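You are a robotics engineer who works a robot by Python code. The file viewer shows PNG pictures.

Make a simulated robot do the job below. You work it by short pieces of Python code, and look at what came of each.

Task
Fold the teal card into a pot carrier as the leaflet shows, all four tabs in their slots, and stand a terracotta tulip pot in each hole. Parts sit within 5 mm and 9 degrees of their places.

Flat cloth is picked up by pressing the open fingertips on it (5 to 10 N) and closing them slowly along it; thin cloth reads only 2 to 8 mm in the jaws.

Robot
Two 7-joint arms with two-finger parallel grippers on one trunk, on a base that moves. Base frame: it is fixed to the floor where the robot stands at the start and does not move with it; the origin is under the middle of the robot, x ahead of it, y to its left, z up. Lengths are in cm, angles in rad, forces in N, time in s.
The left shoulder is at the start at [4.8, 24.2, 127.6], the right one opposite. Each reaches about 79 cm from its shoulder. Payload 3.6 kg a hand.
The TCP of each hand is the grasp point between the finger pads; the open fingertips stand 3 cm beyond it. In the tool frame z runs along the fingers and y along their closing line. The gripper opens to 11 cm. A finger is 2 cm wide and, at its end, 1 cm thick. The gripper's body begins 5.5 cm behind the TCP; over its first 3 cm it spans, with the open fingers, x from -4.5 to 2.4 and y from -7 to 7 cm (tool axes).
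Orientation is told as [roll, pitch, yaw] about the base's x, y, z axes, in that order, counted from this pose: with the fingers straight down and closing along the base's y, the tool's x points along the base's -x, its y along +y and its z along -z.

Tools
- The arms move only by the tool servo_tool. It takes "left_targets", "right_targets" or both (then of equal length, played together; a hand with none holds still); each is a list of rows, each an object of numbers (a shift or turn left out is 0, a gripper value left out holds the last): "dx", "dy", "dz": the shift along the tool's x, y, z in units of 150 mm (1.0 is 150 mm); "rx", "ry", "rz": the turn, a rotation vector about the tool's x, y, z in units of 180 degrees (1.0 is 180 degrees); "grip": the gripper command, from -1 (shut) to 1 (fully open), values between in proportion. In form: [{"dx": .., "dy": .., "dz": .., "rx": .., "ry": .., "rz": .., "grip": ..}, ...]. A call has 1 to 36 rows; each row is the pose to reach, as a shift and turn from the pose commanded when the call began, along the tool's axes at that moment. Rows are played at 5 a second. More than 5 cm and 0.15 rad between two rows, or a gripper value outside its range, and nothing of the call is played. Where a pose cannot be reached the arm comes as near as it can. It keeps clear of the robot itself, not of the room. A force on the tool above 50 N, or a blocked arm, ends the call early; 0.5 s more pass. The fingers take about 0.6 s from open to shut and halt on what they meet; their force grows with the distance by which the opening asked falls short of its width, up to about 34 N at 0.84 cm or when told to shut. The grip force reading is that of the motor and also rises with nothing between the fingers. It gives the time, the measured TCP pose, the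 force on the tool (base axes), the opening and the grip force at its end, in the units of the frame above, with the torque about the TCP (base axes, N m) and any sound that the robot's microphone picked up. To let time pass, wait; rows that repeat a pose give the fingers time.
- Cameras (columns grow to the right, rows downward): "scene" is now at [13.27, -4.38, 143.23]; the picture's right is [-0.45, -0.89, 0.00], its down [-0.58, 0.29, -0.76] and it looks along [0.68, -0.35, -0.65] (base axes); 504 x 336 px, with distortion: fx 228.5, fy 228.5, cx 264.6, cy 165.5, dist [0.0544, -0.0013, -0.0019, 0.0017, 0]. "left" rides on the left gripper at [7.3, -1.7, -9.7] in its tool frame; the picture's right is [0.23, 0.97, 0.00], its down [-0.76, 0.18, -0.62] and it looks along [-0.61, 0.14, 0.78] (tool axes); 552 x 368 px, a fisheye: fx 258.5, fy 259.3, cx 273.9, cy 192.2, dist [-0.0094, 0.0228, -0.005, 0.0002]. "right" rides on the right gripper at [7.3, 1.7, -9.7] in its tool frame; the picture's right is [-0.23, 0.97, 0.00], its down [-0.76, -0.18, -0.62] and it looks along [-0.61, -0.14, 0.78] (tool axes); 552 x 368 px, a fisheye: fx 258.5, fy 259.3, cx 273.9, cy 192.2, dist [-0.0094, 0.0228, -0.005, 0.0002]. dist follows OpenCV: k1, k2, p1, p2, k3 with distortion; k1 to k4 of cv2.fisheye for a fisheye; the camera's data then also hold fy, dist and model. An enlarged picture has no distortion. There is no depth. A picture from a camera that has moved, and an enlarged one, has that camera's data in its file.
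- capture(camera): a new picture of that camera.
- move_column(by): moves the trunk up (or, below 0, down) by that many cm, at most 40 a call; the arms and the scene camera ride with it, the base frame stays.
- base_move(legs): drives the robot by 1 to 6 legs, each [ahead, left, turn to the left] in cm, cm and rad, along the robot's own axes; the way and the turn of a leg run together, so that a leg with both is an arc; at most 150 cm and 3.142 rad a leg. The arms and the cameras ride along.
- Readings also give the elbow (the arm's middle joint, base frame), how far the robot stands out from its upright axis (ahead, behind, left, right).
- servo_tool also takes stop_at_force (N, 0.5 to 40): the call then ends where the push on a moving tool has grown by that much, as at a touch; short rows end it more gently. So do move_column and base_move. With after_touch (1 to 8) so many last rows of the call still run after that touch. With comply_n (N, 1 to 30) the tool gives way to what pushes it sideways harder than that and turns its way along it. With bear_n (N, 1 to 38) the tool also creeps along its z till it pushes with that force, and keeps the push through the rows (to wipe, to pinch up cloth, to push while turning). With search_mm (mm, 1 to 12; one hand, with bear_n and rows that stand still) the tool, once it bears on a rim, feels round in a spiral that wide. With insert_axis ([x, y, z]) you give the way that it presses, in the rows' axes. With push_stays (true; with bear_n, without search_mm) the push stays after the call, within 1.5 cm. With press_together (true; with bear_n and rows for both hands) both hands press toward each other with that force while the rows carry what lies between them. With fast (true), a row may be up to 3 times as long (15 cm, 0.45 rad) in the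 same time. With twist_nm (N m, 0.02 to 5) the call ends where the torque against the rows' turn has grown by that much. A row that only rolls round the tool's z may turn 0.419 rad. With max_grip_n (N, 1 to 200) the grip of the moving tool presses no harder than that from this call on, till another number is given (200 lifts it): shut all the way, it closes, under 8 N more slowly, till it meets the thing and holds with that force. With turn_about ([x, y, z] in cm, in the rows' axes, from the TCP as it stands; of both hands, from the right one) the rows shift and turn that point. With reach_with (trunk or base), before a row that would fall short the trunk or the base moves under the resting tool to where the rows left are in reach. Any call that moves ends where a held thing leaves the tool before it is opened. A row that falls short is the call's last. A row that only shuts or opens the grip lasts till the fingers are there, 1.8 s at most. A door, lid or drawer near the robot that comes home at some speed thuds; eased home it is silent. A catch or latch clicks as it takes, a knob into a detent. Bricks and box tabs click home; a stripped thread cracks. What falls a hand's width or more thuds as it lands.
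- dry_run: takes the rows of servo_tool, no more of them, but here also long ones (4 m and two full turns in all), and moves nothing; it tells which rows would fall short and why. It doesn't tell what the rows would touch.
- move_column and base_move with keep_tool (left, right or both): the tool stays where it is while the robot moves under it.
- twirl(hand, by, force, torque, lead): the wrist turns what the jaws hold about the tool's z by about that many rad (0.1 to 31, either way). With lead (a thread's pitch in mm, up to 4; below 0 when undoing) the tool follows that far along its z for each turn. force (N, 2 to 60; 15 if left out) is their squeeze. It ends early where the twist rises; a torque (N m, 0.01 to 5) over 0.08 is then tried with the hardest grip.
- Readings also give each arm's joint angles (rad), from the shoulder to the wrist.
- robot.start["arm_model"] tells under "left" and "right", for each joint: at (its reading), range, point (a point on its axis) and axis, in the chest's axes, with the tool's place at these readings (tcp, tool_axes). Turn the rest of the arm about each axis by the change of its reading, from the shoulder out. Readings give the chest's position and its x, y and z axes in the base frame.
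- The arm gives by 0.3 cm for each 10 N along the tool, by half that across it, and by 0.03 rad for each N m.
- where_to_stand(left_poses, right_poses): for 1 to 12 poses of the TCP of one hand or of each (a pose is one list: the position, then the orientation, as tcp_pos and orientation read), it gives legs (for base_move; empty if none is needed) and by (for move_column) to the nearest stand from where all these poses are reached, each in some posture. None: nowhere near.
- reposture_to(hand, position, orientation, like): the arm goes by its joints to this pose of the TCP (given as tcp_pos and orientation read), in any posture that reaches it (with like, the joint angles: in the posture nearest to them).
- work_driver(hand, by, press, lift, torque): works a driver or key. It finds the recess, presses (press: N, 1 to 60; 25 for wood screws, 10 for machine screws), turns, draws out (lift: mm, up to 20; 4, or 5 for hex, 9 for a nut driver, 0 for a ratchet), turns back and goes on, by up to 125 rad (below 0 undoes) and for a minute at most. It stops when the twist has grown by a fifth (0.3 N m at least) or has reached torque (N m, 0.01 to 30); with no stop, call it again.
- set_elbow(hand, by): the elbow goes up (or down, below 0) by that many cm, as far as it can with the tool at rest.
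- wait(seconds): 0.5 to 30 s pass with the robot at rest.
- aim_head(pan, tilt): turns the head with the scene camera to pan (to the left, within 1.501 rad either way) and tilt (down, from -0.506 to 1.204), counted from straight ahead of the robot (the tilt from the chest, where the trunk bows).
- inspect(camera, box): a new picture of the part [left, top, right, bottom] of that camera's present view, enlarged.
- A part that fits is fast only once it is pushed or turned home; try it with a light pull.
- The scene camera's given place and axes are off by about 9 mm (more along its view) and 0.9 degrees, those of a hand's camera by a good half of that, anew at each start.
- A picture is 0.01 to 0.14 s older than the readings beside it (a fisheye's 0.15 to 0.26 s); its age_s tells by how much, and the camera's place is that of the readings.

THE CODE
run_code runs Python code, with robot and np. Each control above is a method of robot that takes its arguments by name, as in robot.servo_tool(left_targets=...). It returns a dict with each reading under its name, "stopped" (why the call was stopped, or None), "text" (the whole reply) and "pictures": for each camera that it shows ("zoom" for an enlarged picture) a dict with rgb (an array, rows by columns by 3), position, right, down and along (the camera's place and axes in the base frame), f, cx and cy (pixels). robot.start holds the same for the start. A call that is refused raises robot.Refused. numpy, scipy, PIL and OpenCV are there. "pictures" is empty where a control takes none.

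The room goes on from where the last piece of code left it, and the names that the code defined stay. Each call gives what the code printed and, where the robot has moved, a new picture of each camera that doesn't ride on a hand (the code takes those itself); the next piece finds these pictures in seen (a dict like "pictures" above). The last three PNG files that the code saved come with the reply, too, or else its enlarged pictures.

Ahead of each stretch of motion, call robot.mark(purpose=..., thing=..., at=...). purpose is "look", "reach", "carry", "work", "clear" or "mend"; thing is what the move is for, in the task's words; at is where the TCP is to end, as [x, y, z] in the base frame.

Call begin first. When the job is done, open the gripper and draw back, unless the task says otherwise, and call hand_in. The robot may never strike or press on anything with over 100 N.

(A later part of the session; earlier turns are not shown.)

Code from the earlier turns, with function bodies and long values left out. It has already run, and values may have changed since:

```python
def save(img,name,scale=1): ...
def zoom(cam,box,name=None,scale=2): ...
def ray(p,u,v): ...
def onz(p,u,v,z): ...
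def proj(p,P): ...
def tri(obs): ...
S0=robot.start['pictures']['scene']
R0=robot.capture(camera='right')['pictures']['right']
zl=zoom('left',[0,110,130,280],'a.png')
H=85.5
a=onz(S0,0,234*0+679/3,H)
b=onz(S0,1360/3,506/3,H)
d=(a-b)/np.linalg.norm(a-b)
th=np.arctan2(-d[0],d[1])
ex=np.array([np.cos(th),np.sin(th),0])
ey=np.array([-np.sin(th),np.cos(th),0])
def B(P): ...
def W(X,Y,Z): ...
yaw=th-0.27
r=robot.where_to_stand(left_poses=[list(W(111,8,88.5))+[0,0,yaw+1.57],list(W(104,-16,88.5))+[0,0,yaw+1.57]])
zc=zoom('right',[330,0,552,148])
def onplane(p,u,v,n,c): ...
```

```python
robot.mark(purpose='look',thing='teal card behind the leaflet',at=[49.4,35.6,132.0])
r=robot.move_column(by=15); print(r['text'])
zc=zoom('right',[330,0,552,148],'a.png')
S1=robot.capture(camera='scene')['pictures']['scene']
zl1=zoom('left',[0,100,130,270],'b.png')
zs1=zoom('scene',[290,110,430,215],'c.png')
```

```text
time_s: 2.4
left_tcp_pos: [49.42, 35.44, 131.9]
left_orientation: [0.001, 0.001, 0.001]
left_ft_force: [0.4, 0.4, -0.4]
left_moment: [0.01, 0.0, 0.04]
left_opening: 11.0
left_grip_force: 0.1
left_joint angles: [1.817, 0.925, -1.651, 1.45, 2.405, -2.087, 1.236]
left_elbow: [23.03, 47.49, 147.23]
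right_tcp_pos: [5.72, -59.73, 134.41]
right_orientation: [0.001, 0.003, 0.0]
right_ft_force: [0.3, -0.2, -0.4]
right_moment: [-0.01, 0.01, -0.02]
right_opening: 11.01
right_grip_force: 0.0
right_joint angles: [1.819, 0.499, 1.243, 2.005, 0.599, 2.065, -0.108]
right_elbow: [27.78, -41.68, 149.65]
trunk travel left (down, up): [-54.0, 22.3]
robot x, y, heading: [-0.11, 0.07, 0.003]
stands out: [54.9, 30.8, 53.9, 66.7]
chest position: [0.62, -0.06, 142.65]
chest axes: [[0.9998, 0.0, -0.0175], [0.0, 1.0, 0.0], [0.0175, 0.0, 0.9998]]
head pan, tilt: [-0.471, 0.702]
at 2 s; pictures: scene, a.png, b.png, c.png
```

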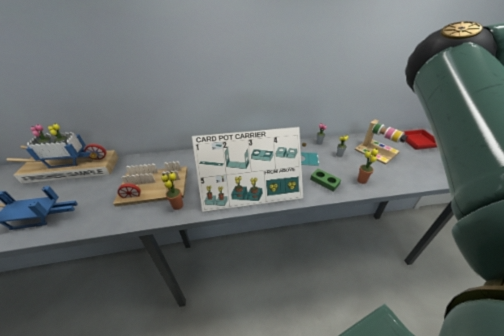

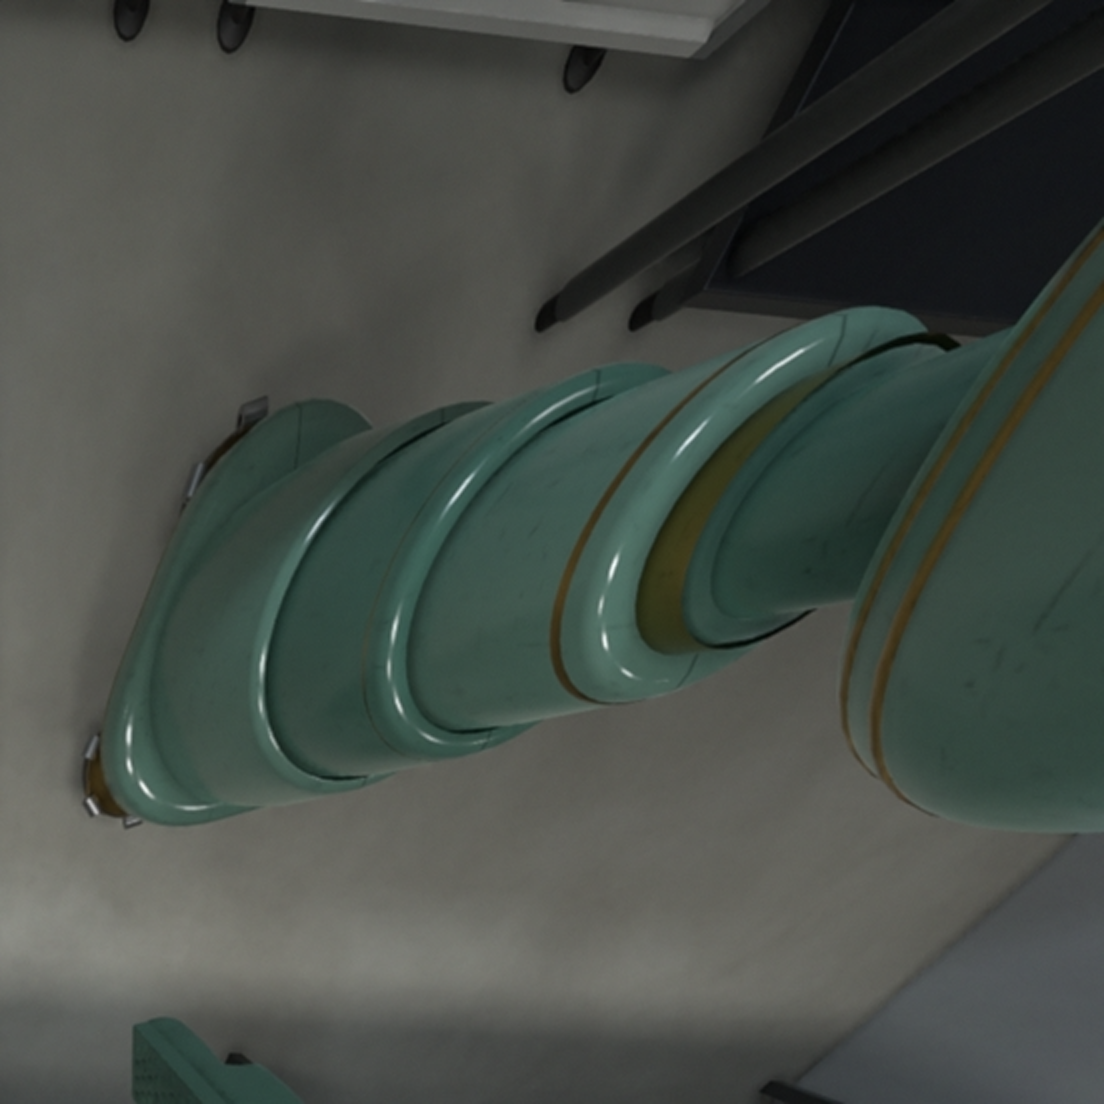

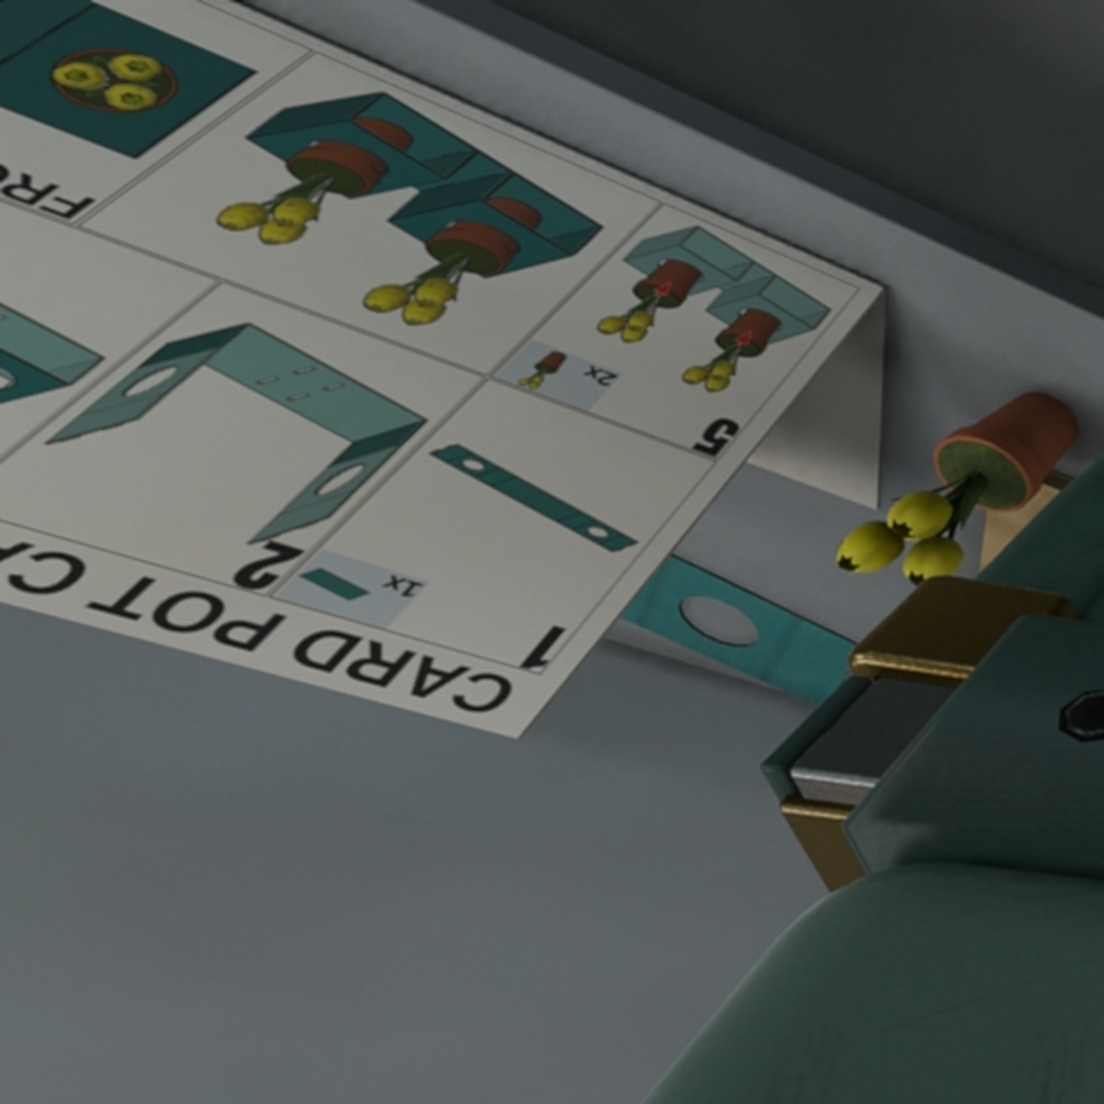

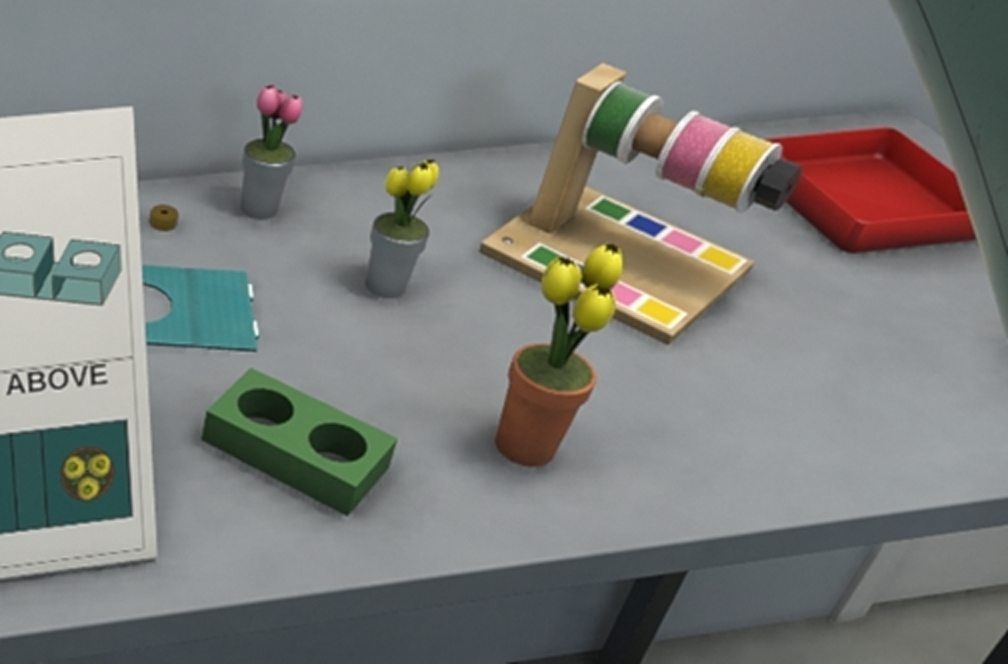

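```python
for uv in [(330,793),(450,757),(610,703),(700,683),(780,625),(1050,830)]:
    print(uv,[onplane(zc,uv[0]/2,uv[1]/2,[0,1,0],y) for y in (0,-8)])
tgt=W(51,-16,0)[:2]-np.array([-0.11,0.07]); dth=th-0.003
c,s=np.cos(-dth/2-0.003),np.sin(-dth/2-0.003)
v=np.array([[c,-s],[s,c]])@tgt/(np.sin(dth/2)/(dth/2)); print(v)
robot.mark(purpose='reach',thing='teal card',at=[float(x) for x in W(100.4,19.4,132)])
r=robot.base_move(legs=[[float(v[0]),float(v[1]),float(dth)]]); print(r['text'])
print(B(np.array(r['robot x, y, heading'])))
robot.mark(purpose='look',thing='teal card',at=r['left_tcp_pos'])
r=robot.aim_head(pan=0.0,tilt=1.0); print(r['text'])
```

```text
(330, 793) [array([16.19,  0.  , 45.76]), array([13.73, -8.  , 59.26])]
(450, 757) [array([12.04,  0.  , 66.  ]), array([10.15, -8.  , 76.72])]
(610, 703) [array([ 8.39,  0.  , 81.65]), array([ 7.01, -8.  , 90.22])]
(700, 683) [array([ 7.61,  0.  , 87.93]), array([ 6.33, -8.  , 95.64])]
(780, 625) [array([ 4.95,  0.  , 91.17]), array([ 4.04, -8.  , 98.43])]
(1050, 830) [array([ 15.04,   0.  , 108.74]), array([ 12.74,  -8.  , 113.59])]
[ 48.29 -23.69]
time_s: 8.2
left_tcp_pos: [102.17, -11.55, 132.05]
left_orientation: [0.0, 0.002, -0.304]
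left_ft_force: [0.1, 0.2, 1.0]
left_moment: [0.02, 0.0, -0.01]
left_opening: 11.0
left_grip_force: 0.0
left_joint angles: [1.82, 0.927, -1.651, 1.45, 2.409, -2.089, 1.237]
left_elbow: [80.37, 7.62, 147.52]
right_tcp_pos: [31.99, -89.47, 134.33]
right_orientation: [-0.001, 0.001, -0.302]
right_ft_force: [0.7, 0.8, -0.5]
right_moment: [-0.03, 0.01, -0.01]
right_opening: 11.01
right_grip_force: 0.1
right_joint angles: [1.819, 0.499, 1.241, 2.004, 0.597, 2.066, -0.108]
right_elbow: [58.62, -78.51, 149.52]
trunk travel left (down, up): [-54.0, 22.3]
robot x, y, heading: [44.55, -30.6, -0.304]
stands out: [54.9, 31.9, 53.9, 66.8]
chest position: [45.17, -30.82, 142.61]
chest axes: [[0.9542, -0.2985, -0.0177], [0.2986, 0.9544, 0.0001], [0.0169, -0.0053, 0.9998]]
head pan, tilt: [-0.471, 0.702]
[ 51.62 -16.    -0.3 ]
time_s: 9.5
left_tcp_pos: [102.07, -11.53, 132.13]
left_orientation: [0.0, 0.0, -0.304]
left_ft_force: [0.3, -0.8, -0.6]
left_moment: [0.02, 0.0, 0.01]
left_opening: 11.0
left_grip_force: 0.0
left_joint angles: [1.82, 0.927, -1.651, 1.45, 2.409, -2.089, 1.237]
left_elbow: [80.45, 7.64, 147.47]
right_tcp_pos: [31.9, -89.43, 134.42]
right_orientation: [-0.001, -0.001, -0.302]
right_ft_force: [0.3, 0.3, -0.1]
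right_moment: [-0.01, -0.02, -0.04]
right_opening: 11.01
right_grip_force: 0.1
right_joint angles: [1.819, 0.499, 1.241, 2.004, 0.597, 2.066, -0.108]
right_elbow: [58.63, -78.44, 149.6]
trunk travel left (down, up): [-54.0, 22.3]
robot x, y, heading: [44.54, -30.59, -0.304]
stands out: [54.8, 31.9, 53.9, 66.8]
chest position: [44.95, -30.88, 142.66]
chest axes: [[0.9543, -0.2985, -0.0172], [0.2985, 0.9544, 0.0], [0.0164, -0.0052, 0.9999]]
head pan, tilt: [-0.002, 1.0]
at 9 s; pictures: scene
```

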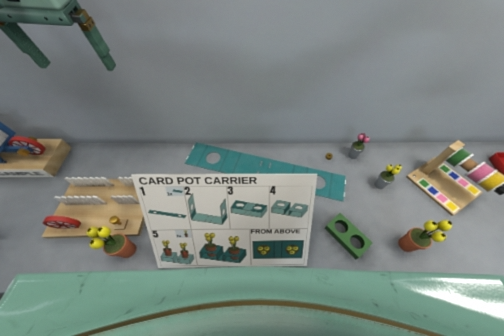

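```python
S2=seen['scene']; print(B(S2['position']))
za=zoom('scene',[178,135,250,183],'a.png')
zb=zoom('scene',[232,142,304,190],'b.png')
zc=zoom('scene',[288,155,360,203],'c.png')
```

```text
[ 61.13 -16.2  155.68]
at 9 s; pictures: a.png, b.png, c.png
```

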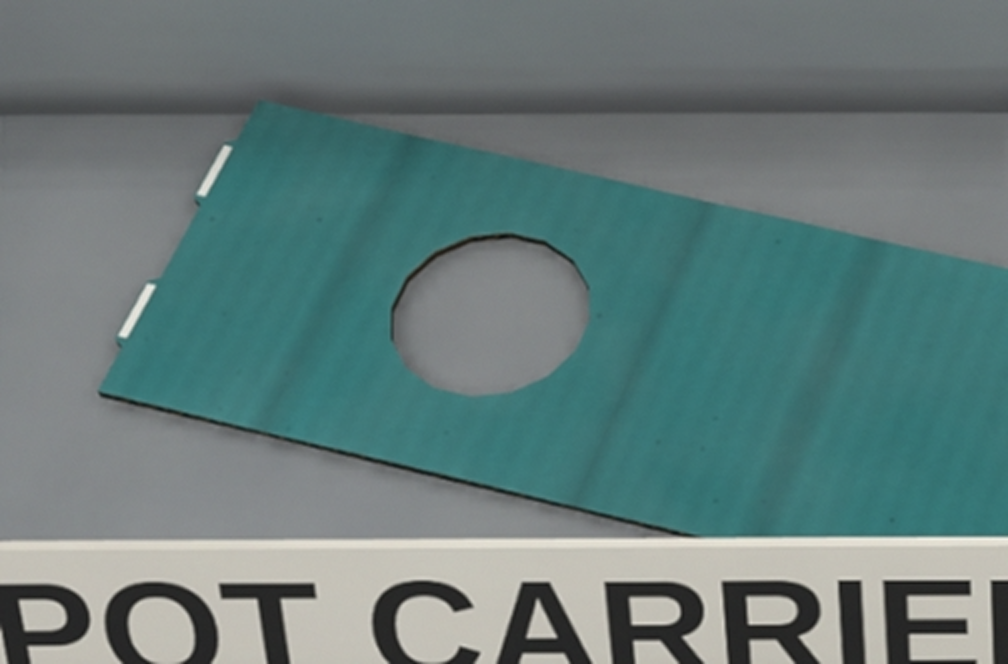

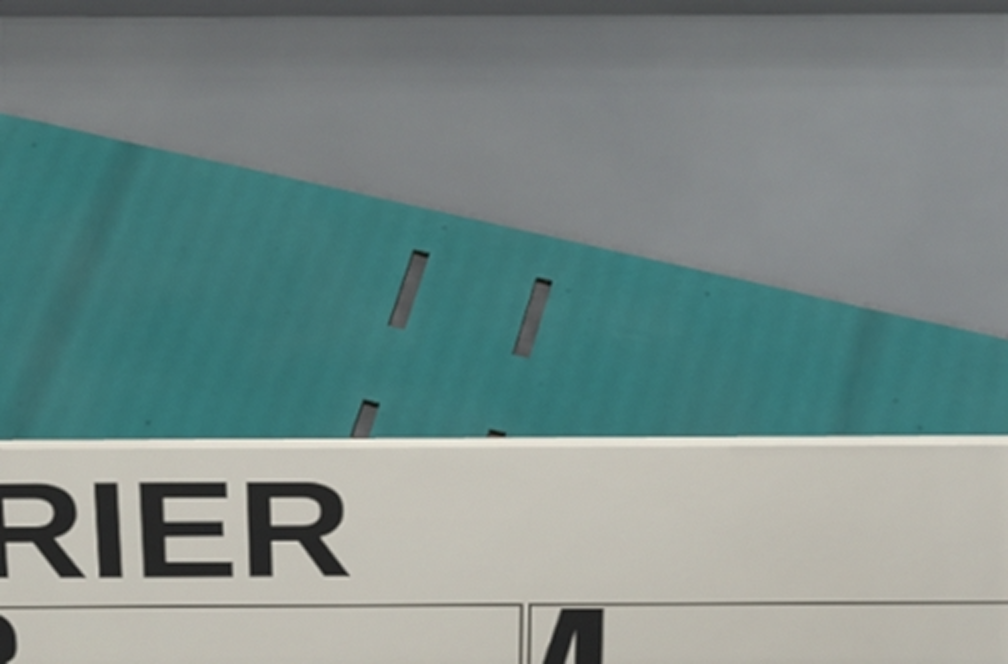

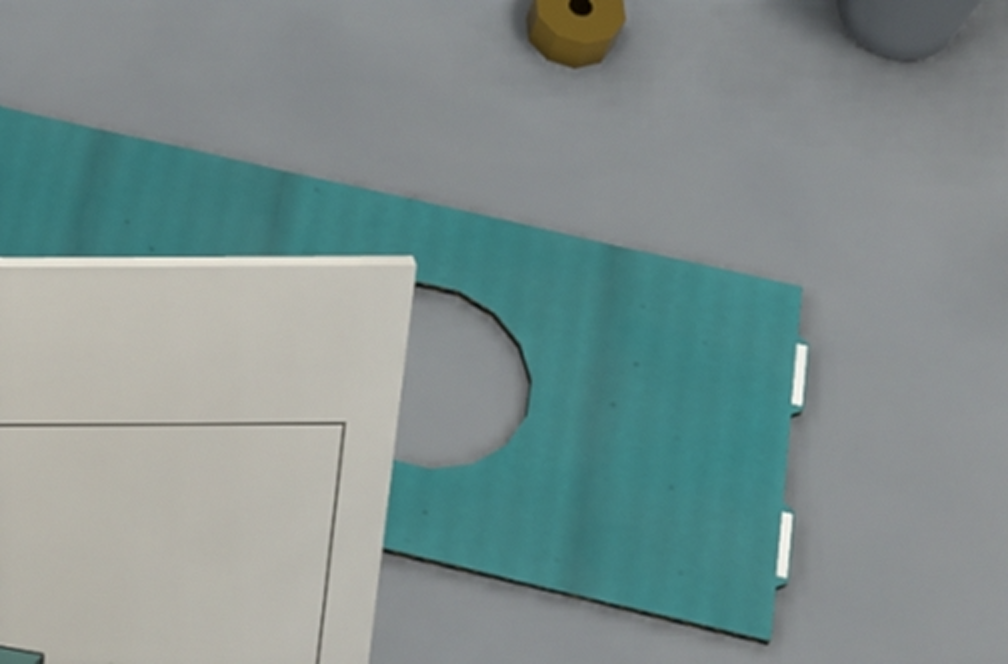

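```python
for n,a,b in [('far',(802,287),(247,270)),('near',(769,639),(256,348))]:
    X,e=tri([(zc,a[0]/2,a[1]/2),(zs1,b[0]/2,b[1]/2)]); print(n,B(X),e)
X,e=tri([(za,260/2,100/2),(zl,686/2,779/2)]); print('farL',B(X),e)
X,e=tri([(za,491/2,315/2),(zl1,720/2,622/2)]); print('holeL',B(X),e)
X,e=tri([(zc,416/2,266/2),(zs1,133/2,107/2)]); print('leaf tr',B(X),e)
def cardpts(Hc):
    P={}
    for n,z,uv in [('Lfar',za,(260,100)),('Lnear',za,(99,392)),('LJ3',za,(416,137)),('LJ2',za,(709,202)),('LJ1',za,(883,241)),('LJ1b',zb,(135,144)),('RJ1b',zb,(868,307)),('RJ1',zc,(103,130)),('RJ2',zc,(291,173)),('RJ3',zc,(614,245)),('Rfar',zc,(802,287)),('Rnear',zc,(769,639)),
      ('sLfar1',zb,(414,250)),('sLfar2',zb,(430,253)),('sLfar3',zb,(404,329)),('sLfar4',zb,(388,325)),('sRfar1',zb,(536,277)),('sRfar2',zb,(552,281)),('sRfar3',zb,(529,357)),('sRfar4',zb,(513,353)),('sLnear1',zb,(363,400)),('sLnear2',zb,(380,403)),
      ('tR1',zc,(809,343)),('tR2',zc,(802,413)),('tR3',zc,(793,511)),('tR4',zc,(787,586)),('hL_l',za,(391,315)),('hL_r',za,(591,315)),('hL_f',za,(510,233)),('hL_n',za,(470,396)),('back1',za,(0,115)),('back2',za,(1000,112)),('nut',zc,(575,35))]:
        P[n]=onz(z,uv[0]/2-.25,uv[1]/2-.25,Hc)
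    return P
P=cardpts(85.8)
C=(P['Lfar']+P['Lnear']+P['Rfar']+P['Rnear'])/4
es=(P['Lfar']+P['Lnear']-P['Rfar']-P['Rnear']); es/=np.linalg.norm(es); ew=np.cross(es,[0,0,1.])
print('centre',B(C),'ang',np.degrees(np.arctan2(ew[1],ew[0])-th))
for n,p in P.items(): print(n,B(p),'s,w',round((p-C)@es,2),round((p-C)@ew,2))
save(S2['rgb'],'a.png',3)
z=zoom('scene',[330,170,360,202],'b.png')
L2=robot.capture(camera='left')['pictures']['left'];save(L2['rgb'],'c.png',2)
```

```text
far [101.97 -44.98  85.11] [0.024948110900943527, 0.02494811090095677]
near [ 92.2  -42.26  85.1 ] [0.06178759228468872, 0.06178759228468934]
farL [116.81   9.98  85.46] [0.21781745182538514, 0.21781745182536785]
holeL [108.98   2.48  86.15] [0.1747227535668106, 0.17472275356683656]
leaf tr [ 87.45 -28.21 110.93] [0.0010793395091044384, 0.0010793395091198454]
centre [104.31 -15.99  85.8 ] ang -15.456927595831774
Lfar [116.78  10.04  85.8 ] s,w 28.42 5.08
Lnear [107.    12.75  85.8 ] s,w 28.42 -5.08
LJ3 [115.46   5.49  85.8 ] s,w 23.68 5.01
LJ2 [113.18  -2.85  85.8 ] s,w 15.03 5.04
LJ1 [111.84  -7.69  85.8 ] s,w 10.01 5.04
LJ1b [111.87  -7.56  85.8 ] s,w 10.14 5.03
RJ1b [106.5  -27.17  85.8 ] s,w -10.19 5.08
RJ1 [106.42 -27.24  85.8 ] s,w -10.28 5.03
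RJ2 [105.06 -32.05  85.8 ] s,w -15.27 5.0
RJ3 [102.85 -40.12  85.8 ] s,w -23.65 5.02
Rfar [101.58 -44.71  85.8 ] s,w -28.41 5.02
Rnear [ 91.9  -42.05  85.8 ] s,w -28.43 -5.02
sLfar1 [108.35 -15.19  85.8 ] s,w 1.85 3.68
sLfar2 [108.25 -15.61  85.8 ] s,w 1.42 3.7
sLfar3 [105.85 -14.93  85.8 ] s,w 1.43 1.2
sLfar4 [105.98 -14.51  85.8 ] s,w 1.87 1.21
sRfar1 [107.48 -18.43  85.8 ] s,w -1.5 3.7
sRfar2 [107.35 -18.85  85.8 ] s,w -1.94 3.68
sRfar3 [104.97 -18.2   85.8 ] s,w -1.95 1.22
sRfar4 [105.1  -17.79  85.8 ] s,w -1.52 1.23
sLnear1 [103.67 -13.88  85.8 ] s,w 1.86 -1.18
sLnear2 [103.58 -14.33  85.8 ] s,w 1.41 -1.15
tR1 [ 99.95 -44.58  85.8 ] s,w -28.71 3.41
tR2 [ 97.96 -44.01  85.8 ] s,w -28.7 1.35
tR3 [ 95.27 -43.27  85.8 ] s,w -28.7 -1.45
tR4 [ 93.27 -42.74  85.8 ] s,w -28.73 -3.51
hL_l [109.44   5.38  85.8 ] s,w 21.96 -0.76
hL_r [109.42   0.02  85.8 ] s,w 16.79 0.65
hL_f [112.14   2.5   85.8 ] s,w 19.91 2.62
hL_n [106.83   2.95  85.8 ] s,w 18.92 -2.62
back1 [116.27  17.23  85.8 ] s,w 35.21 2.67
back2 [116.28 -10.74  85.8 ] s,w 8.25 10.13
nut [109.41 -40.13  85.8 ] s,w -21.91 11.35
at 9 s; pictures: a.png, b.png, c.png
```

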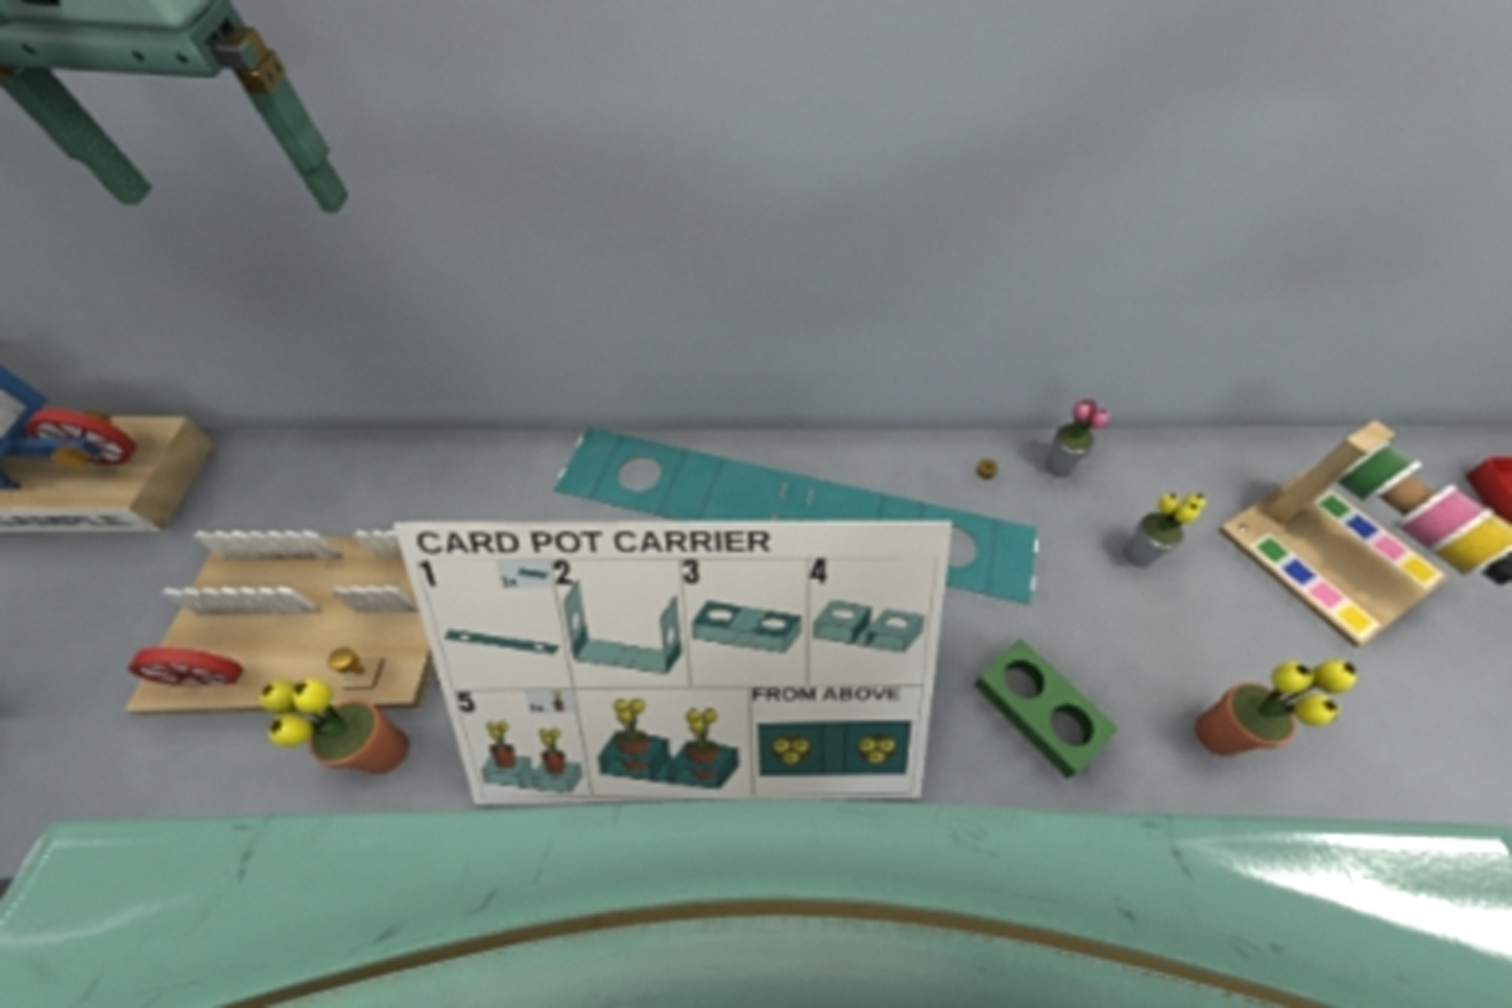

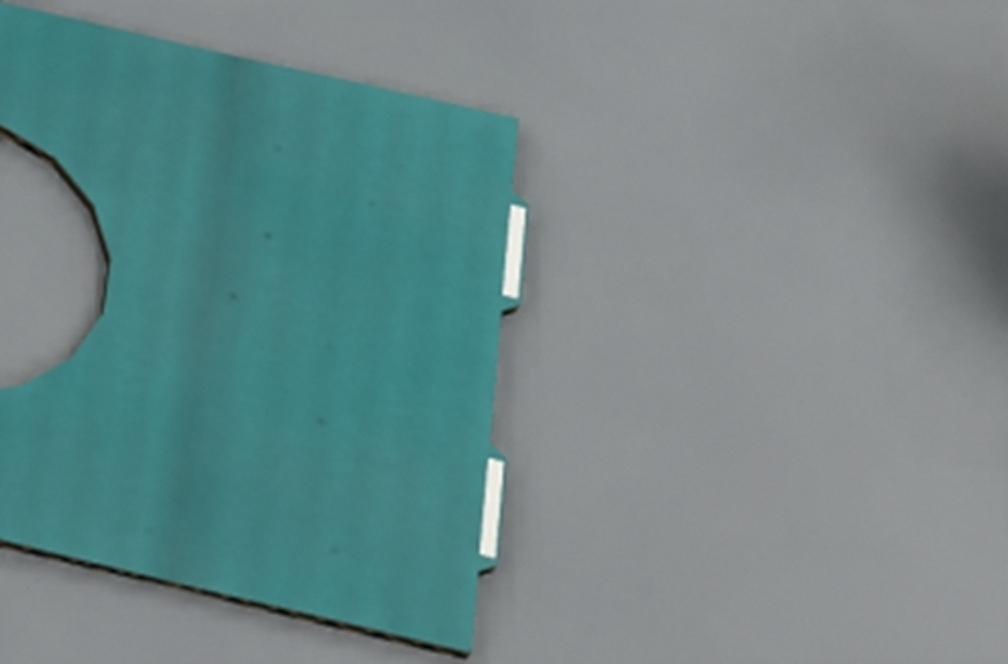

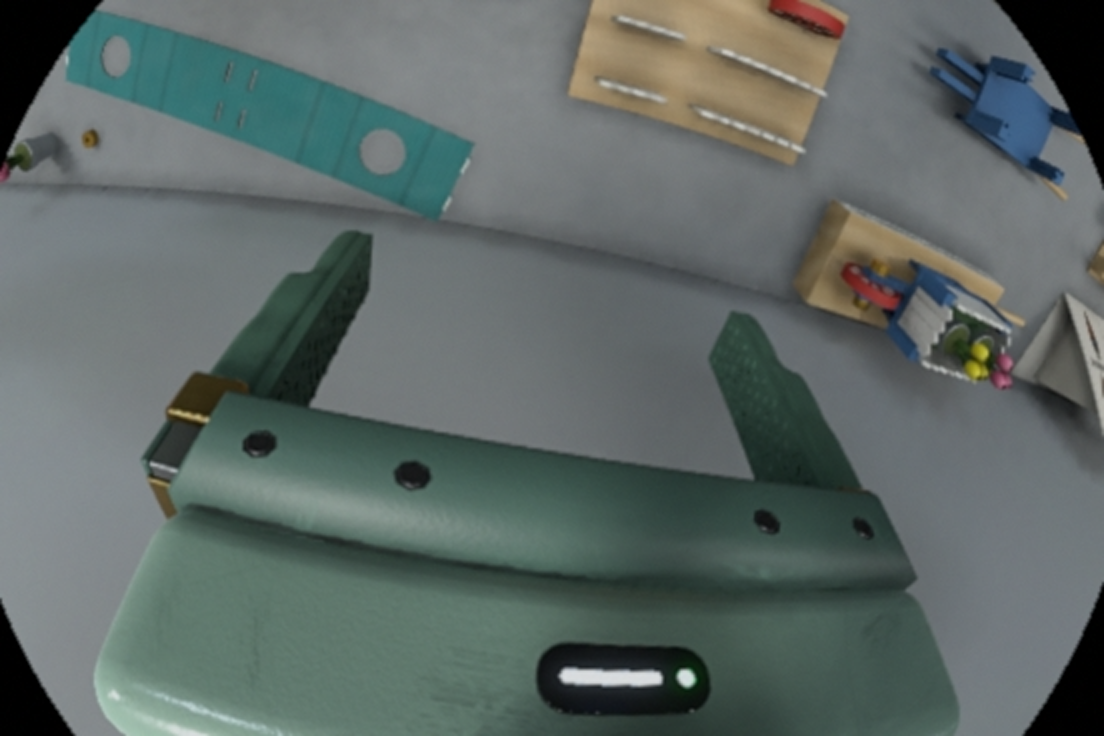

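```python
print('wall/floor',B(onz(S0,10/3,782/3,0)),B(onz(S0,900/3,660/3,0)))
print('legs',B(onz(S0,177,300,0)),B(onz(S0,184,238,0)),B(onz(S0,421,257,0)),B(onz(S0,385,209,0)))
R2=robot.capture(camera='right')['pictures']['right'];save(R2['rgb'],'a.png',2)
zr=zoom('right',[0,60,240,300],'b.png')
zr2=zoom('right',[150,0,450,120],'c.png')
print(zr['f'],zr2['f'])
```

```text
wall/floor [117.55 147.21   0.  ] [113.51 -44.5    0.  ]
legs [73.18 39.83  0.  ] [112.81  40.08   0.  ] [  73.6  -112.61    0.  ] [ 112.92 -112.62    0.  ]
128.7 323.8
at 9 s; pictures: a.png, b.png, c.png
```

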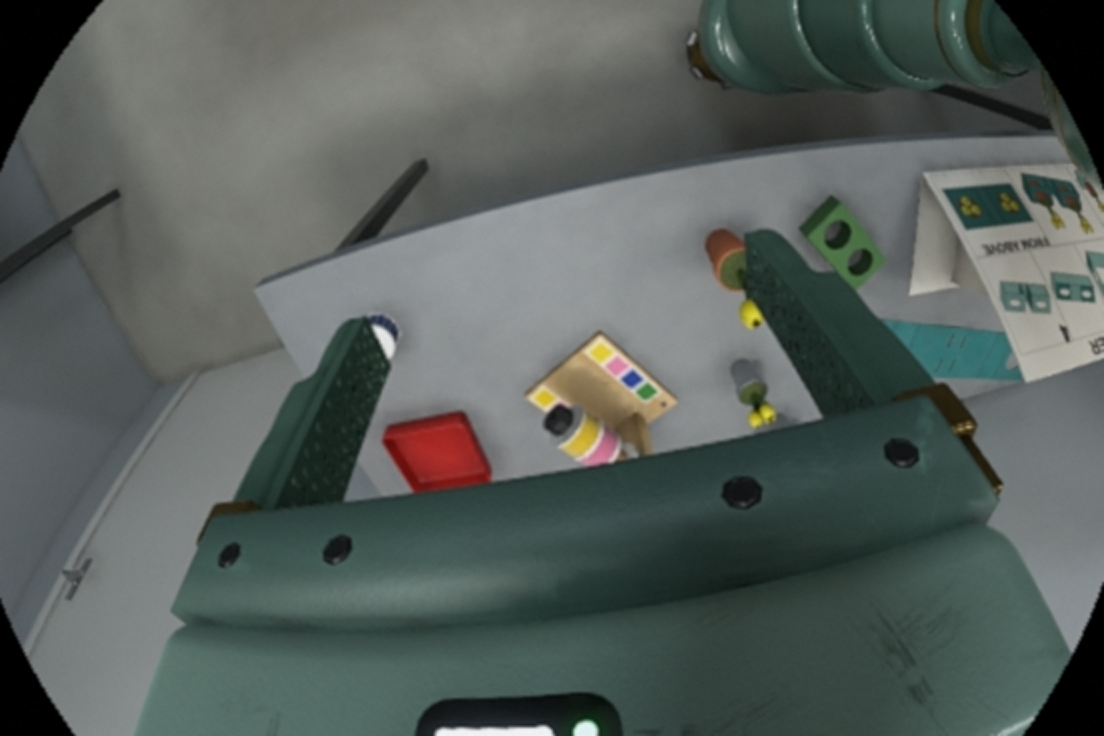

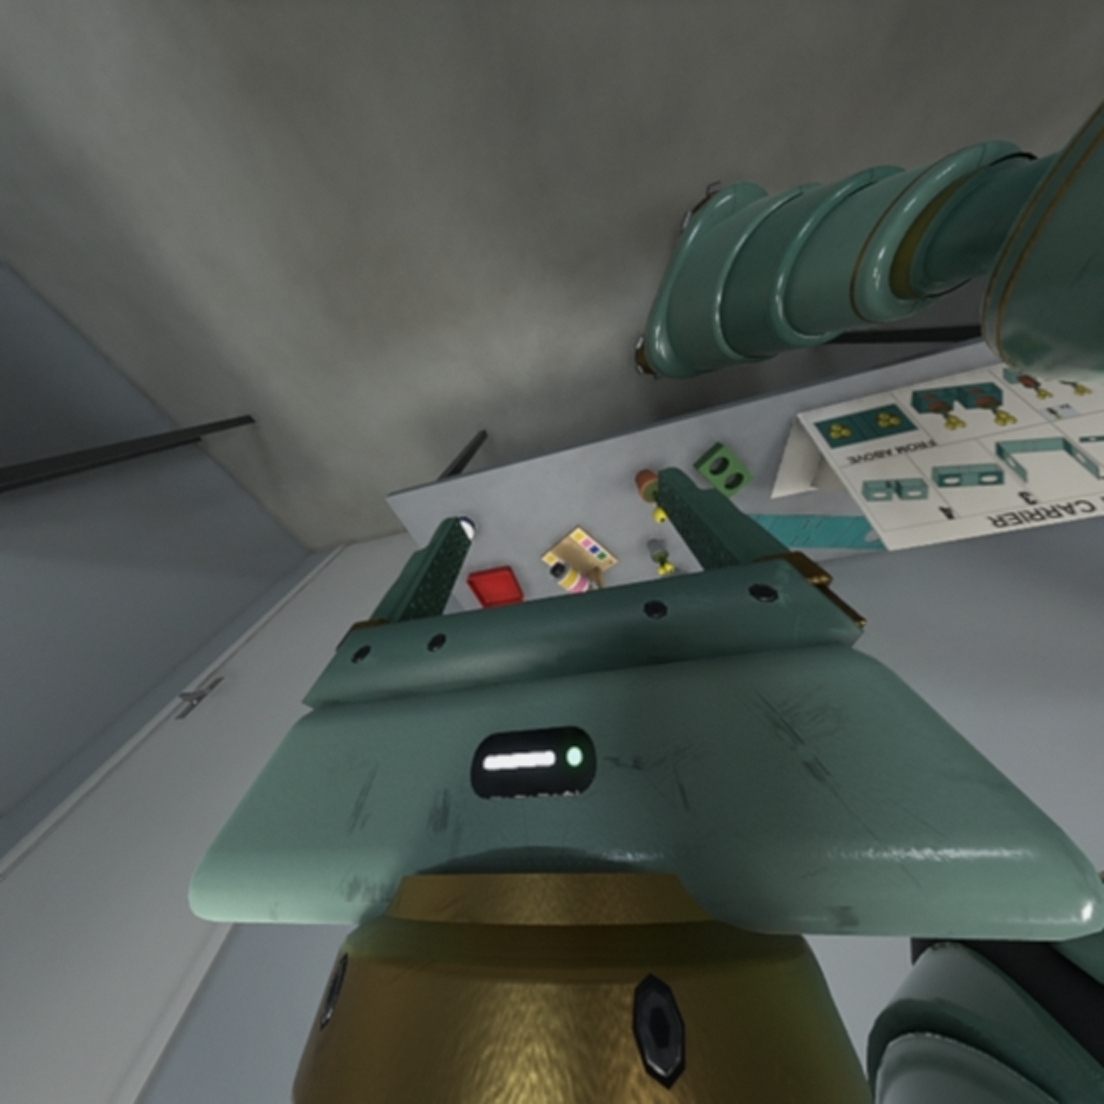

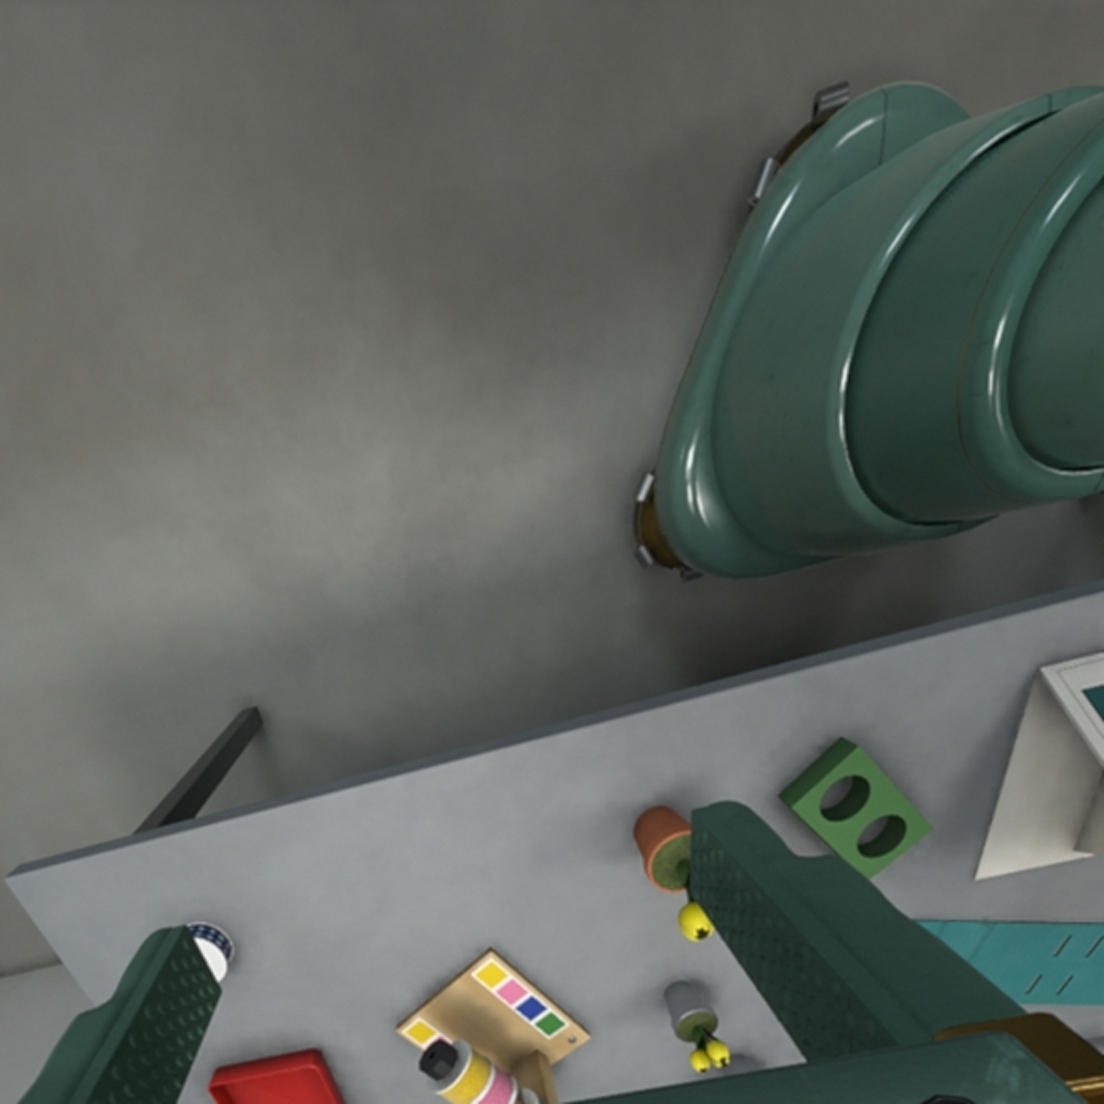

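```python
for n,uv in dict(corner=(6,879),edge=(600,727),edge2=(1100,595),mug=(210,930),pot=(660,830),rib=(491,950),green=(843,738),leafback=(976,879)).items(): print(n,B(onz(zr2,uv[0]/2,uv[1]/2,H)))
print('other table leg',B(onz(R2,117/2,193/2,0)))
from scipy.spatial.transform import Rotation as Rot, Slerp
R00=np.diag([-1.,1,-1])
def R_of(o): return Rot.from_euler('xyz',o).as_matrix()@R00
def o_of(R): return [float(x) for x in Rot.from_matrix(R@R00.T).as_euler('xyz')]
AM=robot.start['arm_model']
def rotm(a,t):
    a=np.array(a,float);a=a/np.linalg.norm(a);K=np.array([[0,-a[2],a[1]],[a[2],0,-a[0]],[-a[1],a[0],0]])
    return np.eye(3)+np.sin(t)*K+(1-np.cos(t))*K@K
def fk(h,q):
    m=AM[h];R=np.eye(3);t=np.zeros(3);pts=[];axs=[]
    for i in range(7):
        p=np.array(m['point'][i]);pts.append(R@p+t);axs.append(R@np.array(m['axis'][i]))
        Ri=rotm(m['axis'][i],q[i]-m['at'][i]);t=t+R@(p-Ri@p);R=R@Ri
    return R@np.array(m['tcp'])+t,R@np.array(m['tool_axes']).T,np.array(pts),np.array(axs)
st=r
def chest(st): return np.array(st['chest position']),np.array(st['chest axes']).T
cp,cR=chest(st)
for h in('left','right'):
    p,R,pts,axs=fk(h,st[h+'_joint angles']); print(cp+cR@p,st[h+'_tcp_pos'],o_of(cR@R),cp+cR@pts[3],st[h+'_elbow'])
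def ik(h,p,R,q0,it=40,null=0.1):
    q=np.array(q0,float);rg=np.array(AM[h]['range']);mid=rg.mean(1);half=(rg[:,1]-rg[:,0])/2
    for k in range(it):
        pp,RR,pts,axs=fk(h,q)
        e=np.r_[(p-pp)/30,Rot.from_matrix(R@RR.T).as_rotvec()]
        J=np.r_[np.cross(axs,pp-pts).T/30,axs.T]
        Ji=J.T@np.linalg.inv(J@J.T+1e-3*np.eye(6))
        g=-((q-mid)/half)**5*(null if k<it//2 else 0)
        dq=Ji@e+(np.eye(7)-Ji@J)@g
        dq*=min(1,0.4/max(1e-9,np.abs(dq).max()))
        q=np.clip(q+dq,rg[:,0]+.02,rg[:,1]-.02)
        if k>=it//2 and np.linalg.norm(e)<1e-3: break
    return q,float(np.linalg.norm(e)),pts
def rows(p0,R0,poses):
    out=[]
    for ps in poses:
        d=R0.T@(ps[0]-p0)/15; rv=Rot.from_matrix(R0.T@ps[1]).as_rotvec()/np.pi
        row=dict(dx=float(d[0]),dy=float(d[1]),dz=float(d[2]),rx=float(rv[0]),ry=float(rv[1]),rz=float(rv[2]))
        if len(ps)>2 and ps[2] is not None: row['grip']=float(np.clip(ps[2]/5.5-1,-1,1))
        out.append(row)
    return out
ez=np.array([0,0,1.])
def frame(x,z):
    z=np.array(z,float)/np.linalg.norm(z);x=np.array(x,float);x=x-z*(x@z);x/=np.linalg.norm(x);return np.stack([x,np.cross(z,x),z],1)
pl,Rl=np.array(st['left_tcp_pos']),R_of(st['left_orientation'])
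G=C+5*es; G[2]=H+3
for x in (es,-es):
    d=robot.dry_run(left_targets=rows(pl,Rl,[(G+25*ez,frame(x,-ez)),(G+10*ez,frame(x,-ez)),(G,frame(x,-ez))])); print(d)
```

```text
corner [  69.14 -121.54   85.5 ]
edge [ 68.17 -63.2   85.5 ]
edge2 [ 67.25 -25.47  85.5 ]
mug [  79.21 -104.32   85.5 ]
pot [ 78.76 -58.27  85.5 ]
rib [ 88.38 -76.02  85.5 ]
green [ 73.87 -42.84  85.5 ]
leafback [ 91.09 -27.82  85.5 ]
other table leg [  42.74 -229.65    0.  ]
[101.98 -11.46 132.14] [102.07, -11.53, 132.13] [-0.001723292120057618, 0.0005146125378410193, -0.3020529904027303] [ 80.55   7.63 147.27] [80.45, 7.64, 147.47]
[ 31.83 -89.39 134.43] [31.9, -89.43, 134.42] [-0.001222176337688896, 0.0006384712505482781, -0.30289144756557695] [ 58.44 -78.6  149.55] [58.63, -78.44, 149.6]
{'stopped': None, 'text': 'left hand would fall short: row 3 (row 3: the arm is stretched; short by 9.6 cm and 0.0 rad; the last pose is in reach with the trunk moved by -20.0 cm; with reach_with the robot looks for a place from which the rows are in reach)', 'left hand would fall short': 'row 3 (row 3: the arm is stretched; short by 9.6 cm and 0.0 rad; the last pose is in reach with the trunk moved by -20.0 cm; with reach_with the robot looks for a place from which the rows are in reach)', 'pictures': {}}
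{'stopped': None, 'text': 'left hand would fall short: row 3 (row 3: the arm is stretched; short by 9.9 cm and 0.0 rad; the last pose is in reach with the trunk moved by -20.0 cm; with reach_with the robot looks for a place from which the rows are in reach)', 'left hand would fall short': 'row 3 (row 3: the arm is stretched; short by 9.9 cm and 0.0 rad; the last pose is in reach with the trunk moved by -20.0 cm; with reach_with the robot looks for a place from which the rows are in reach)', 'pictures': {}}
at 9 s; pictures: scene
```

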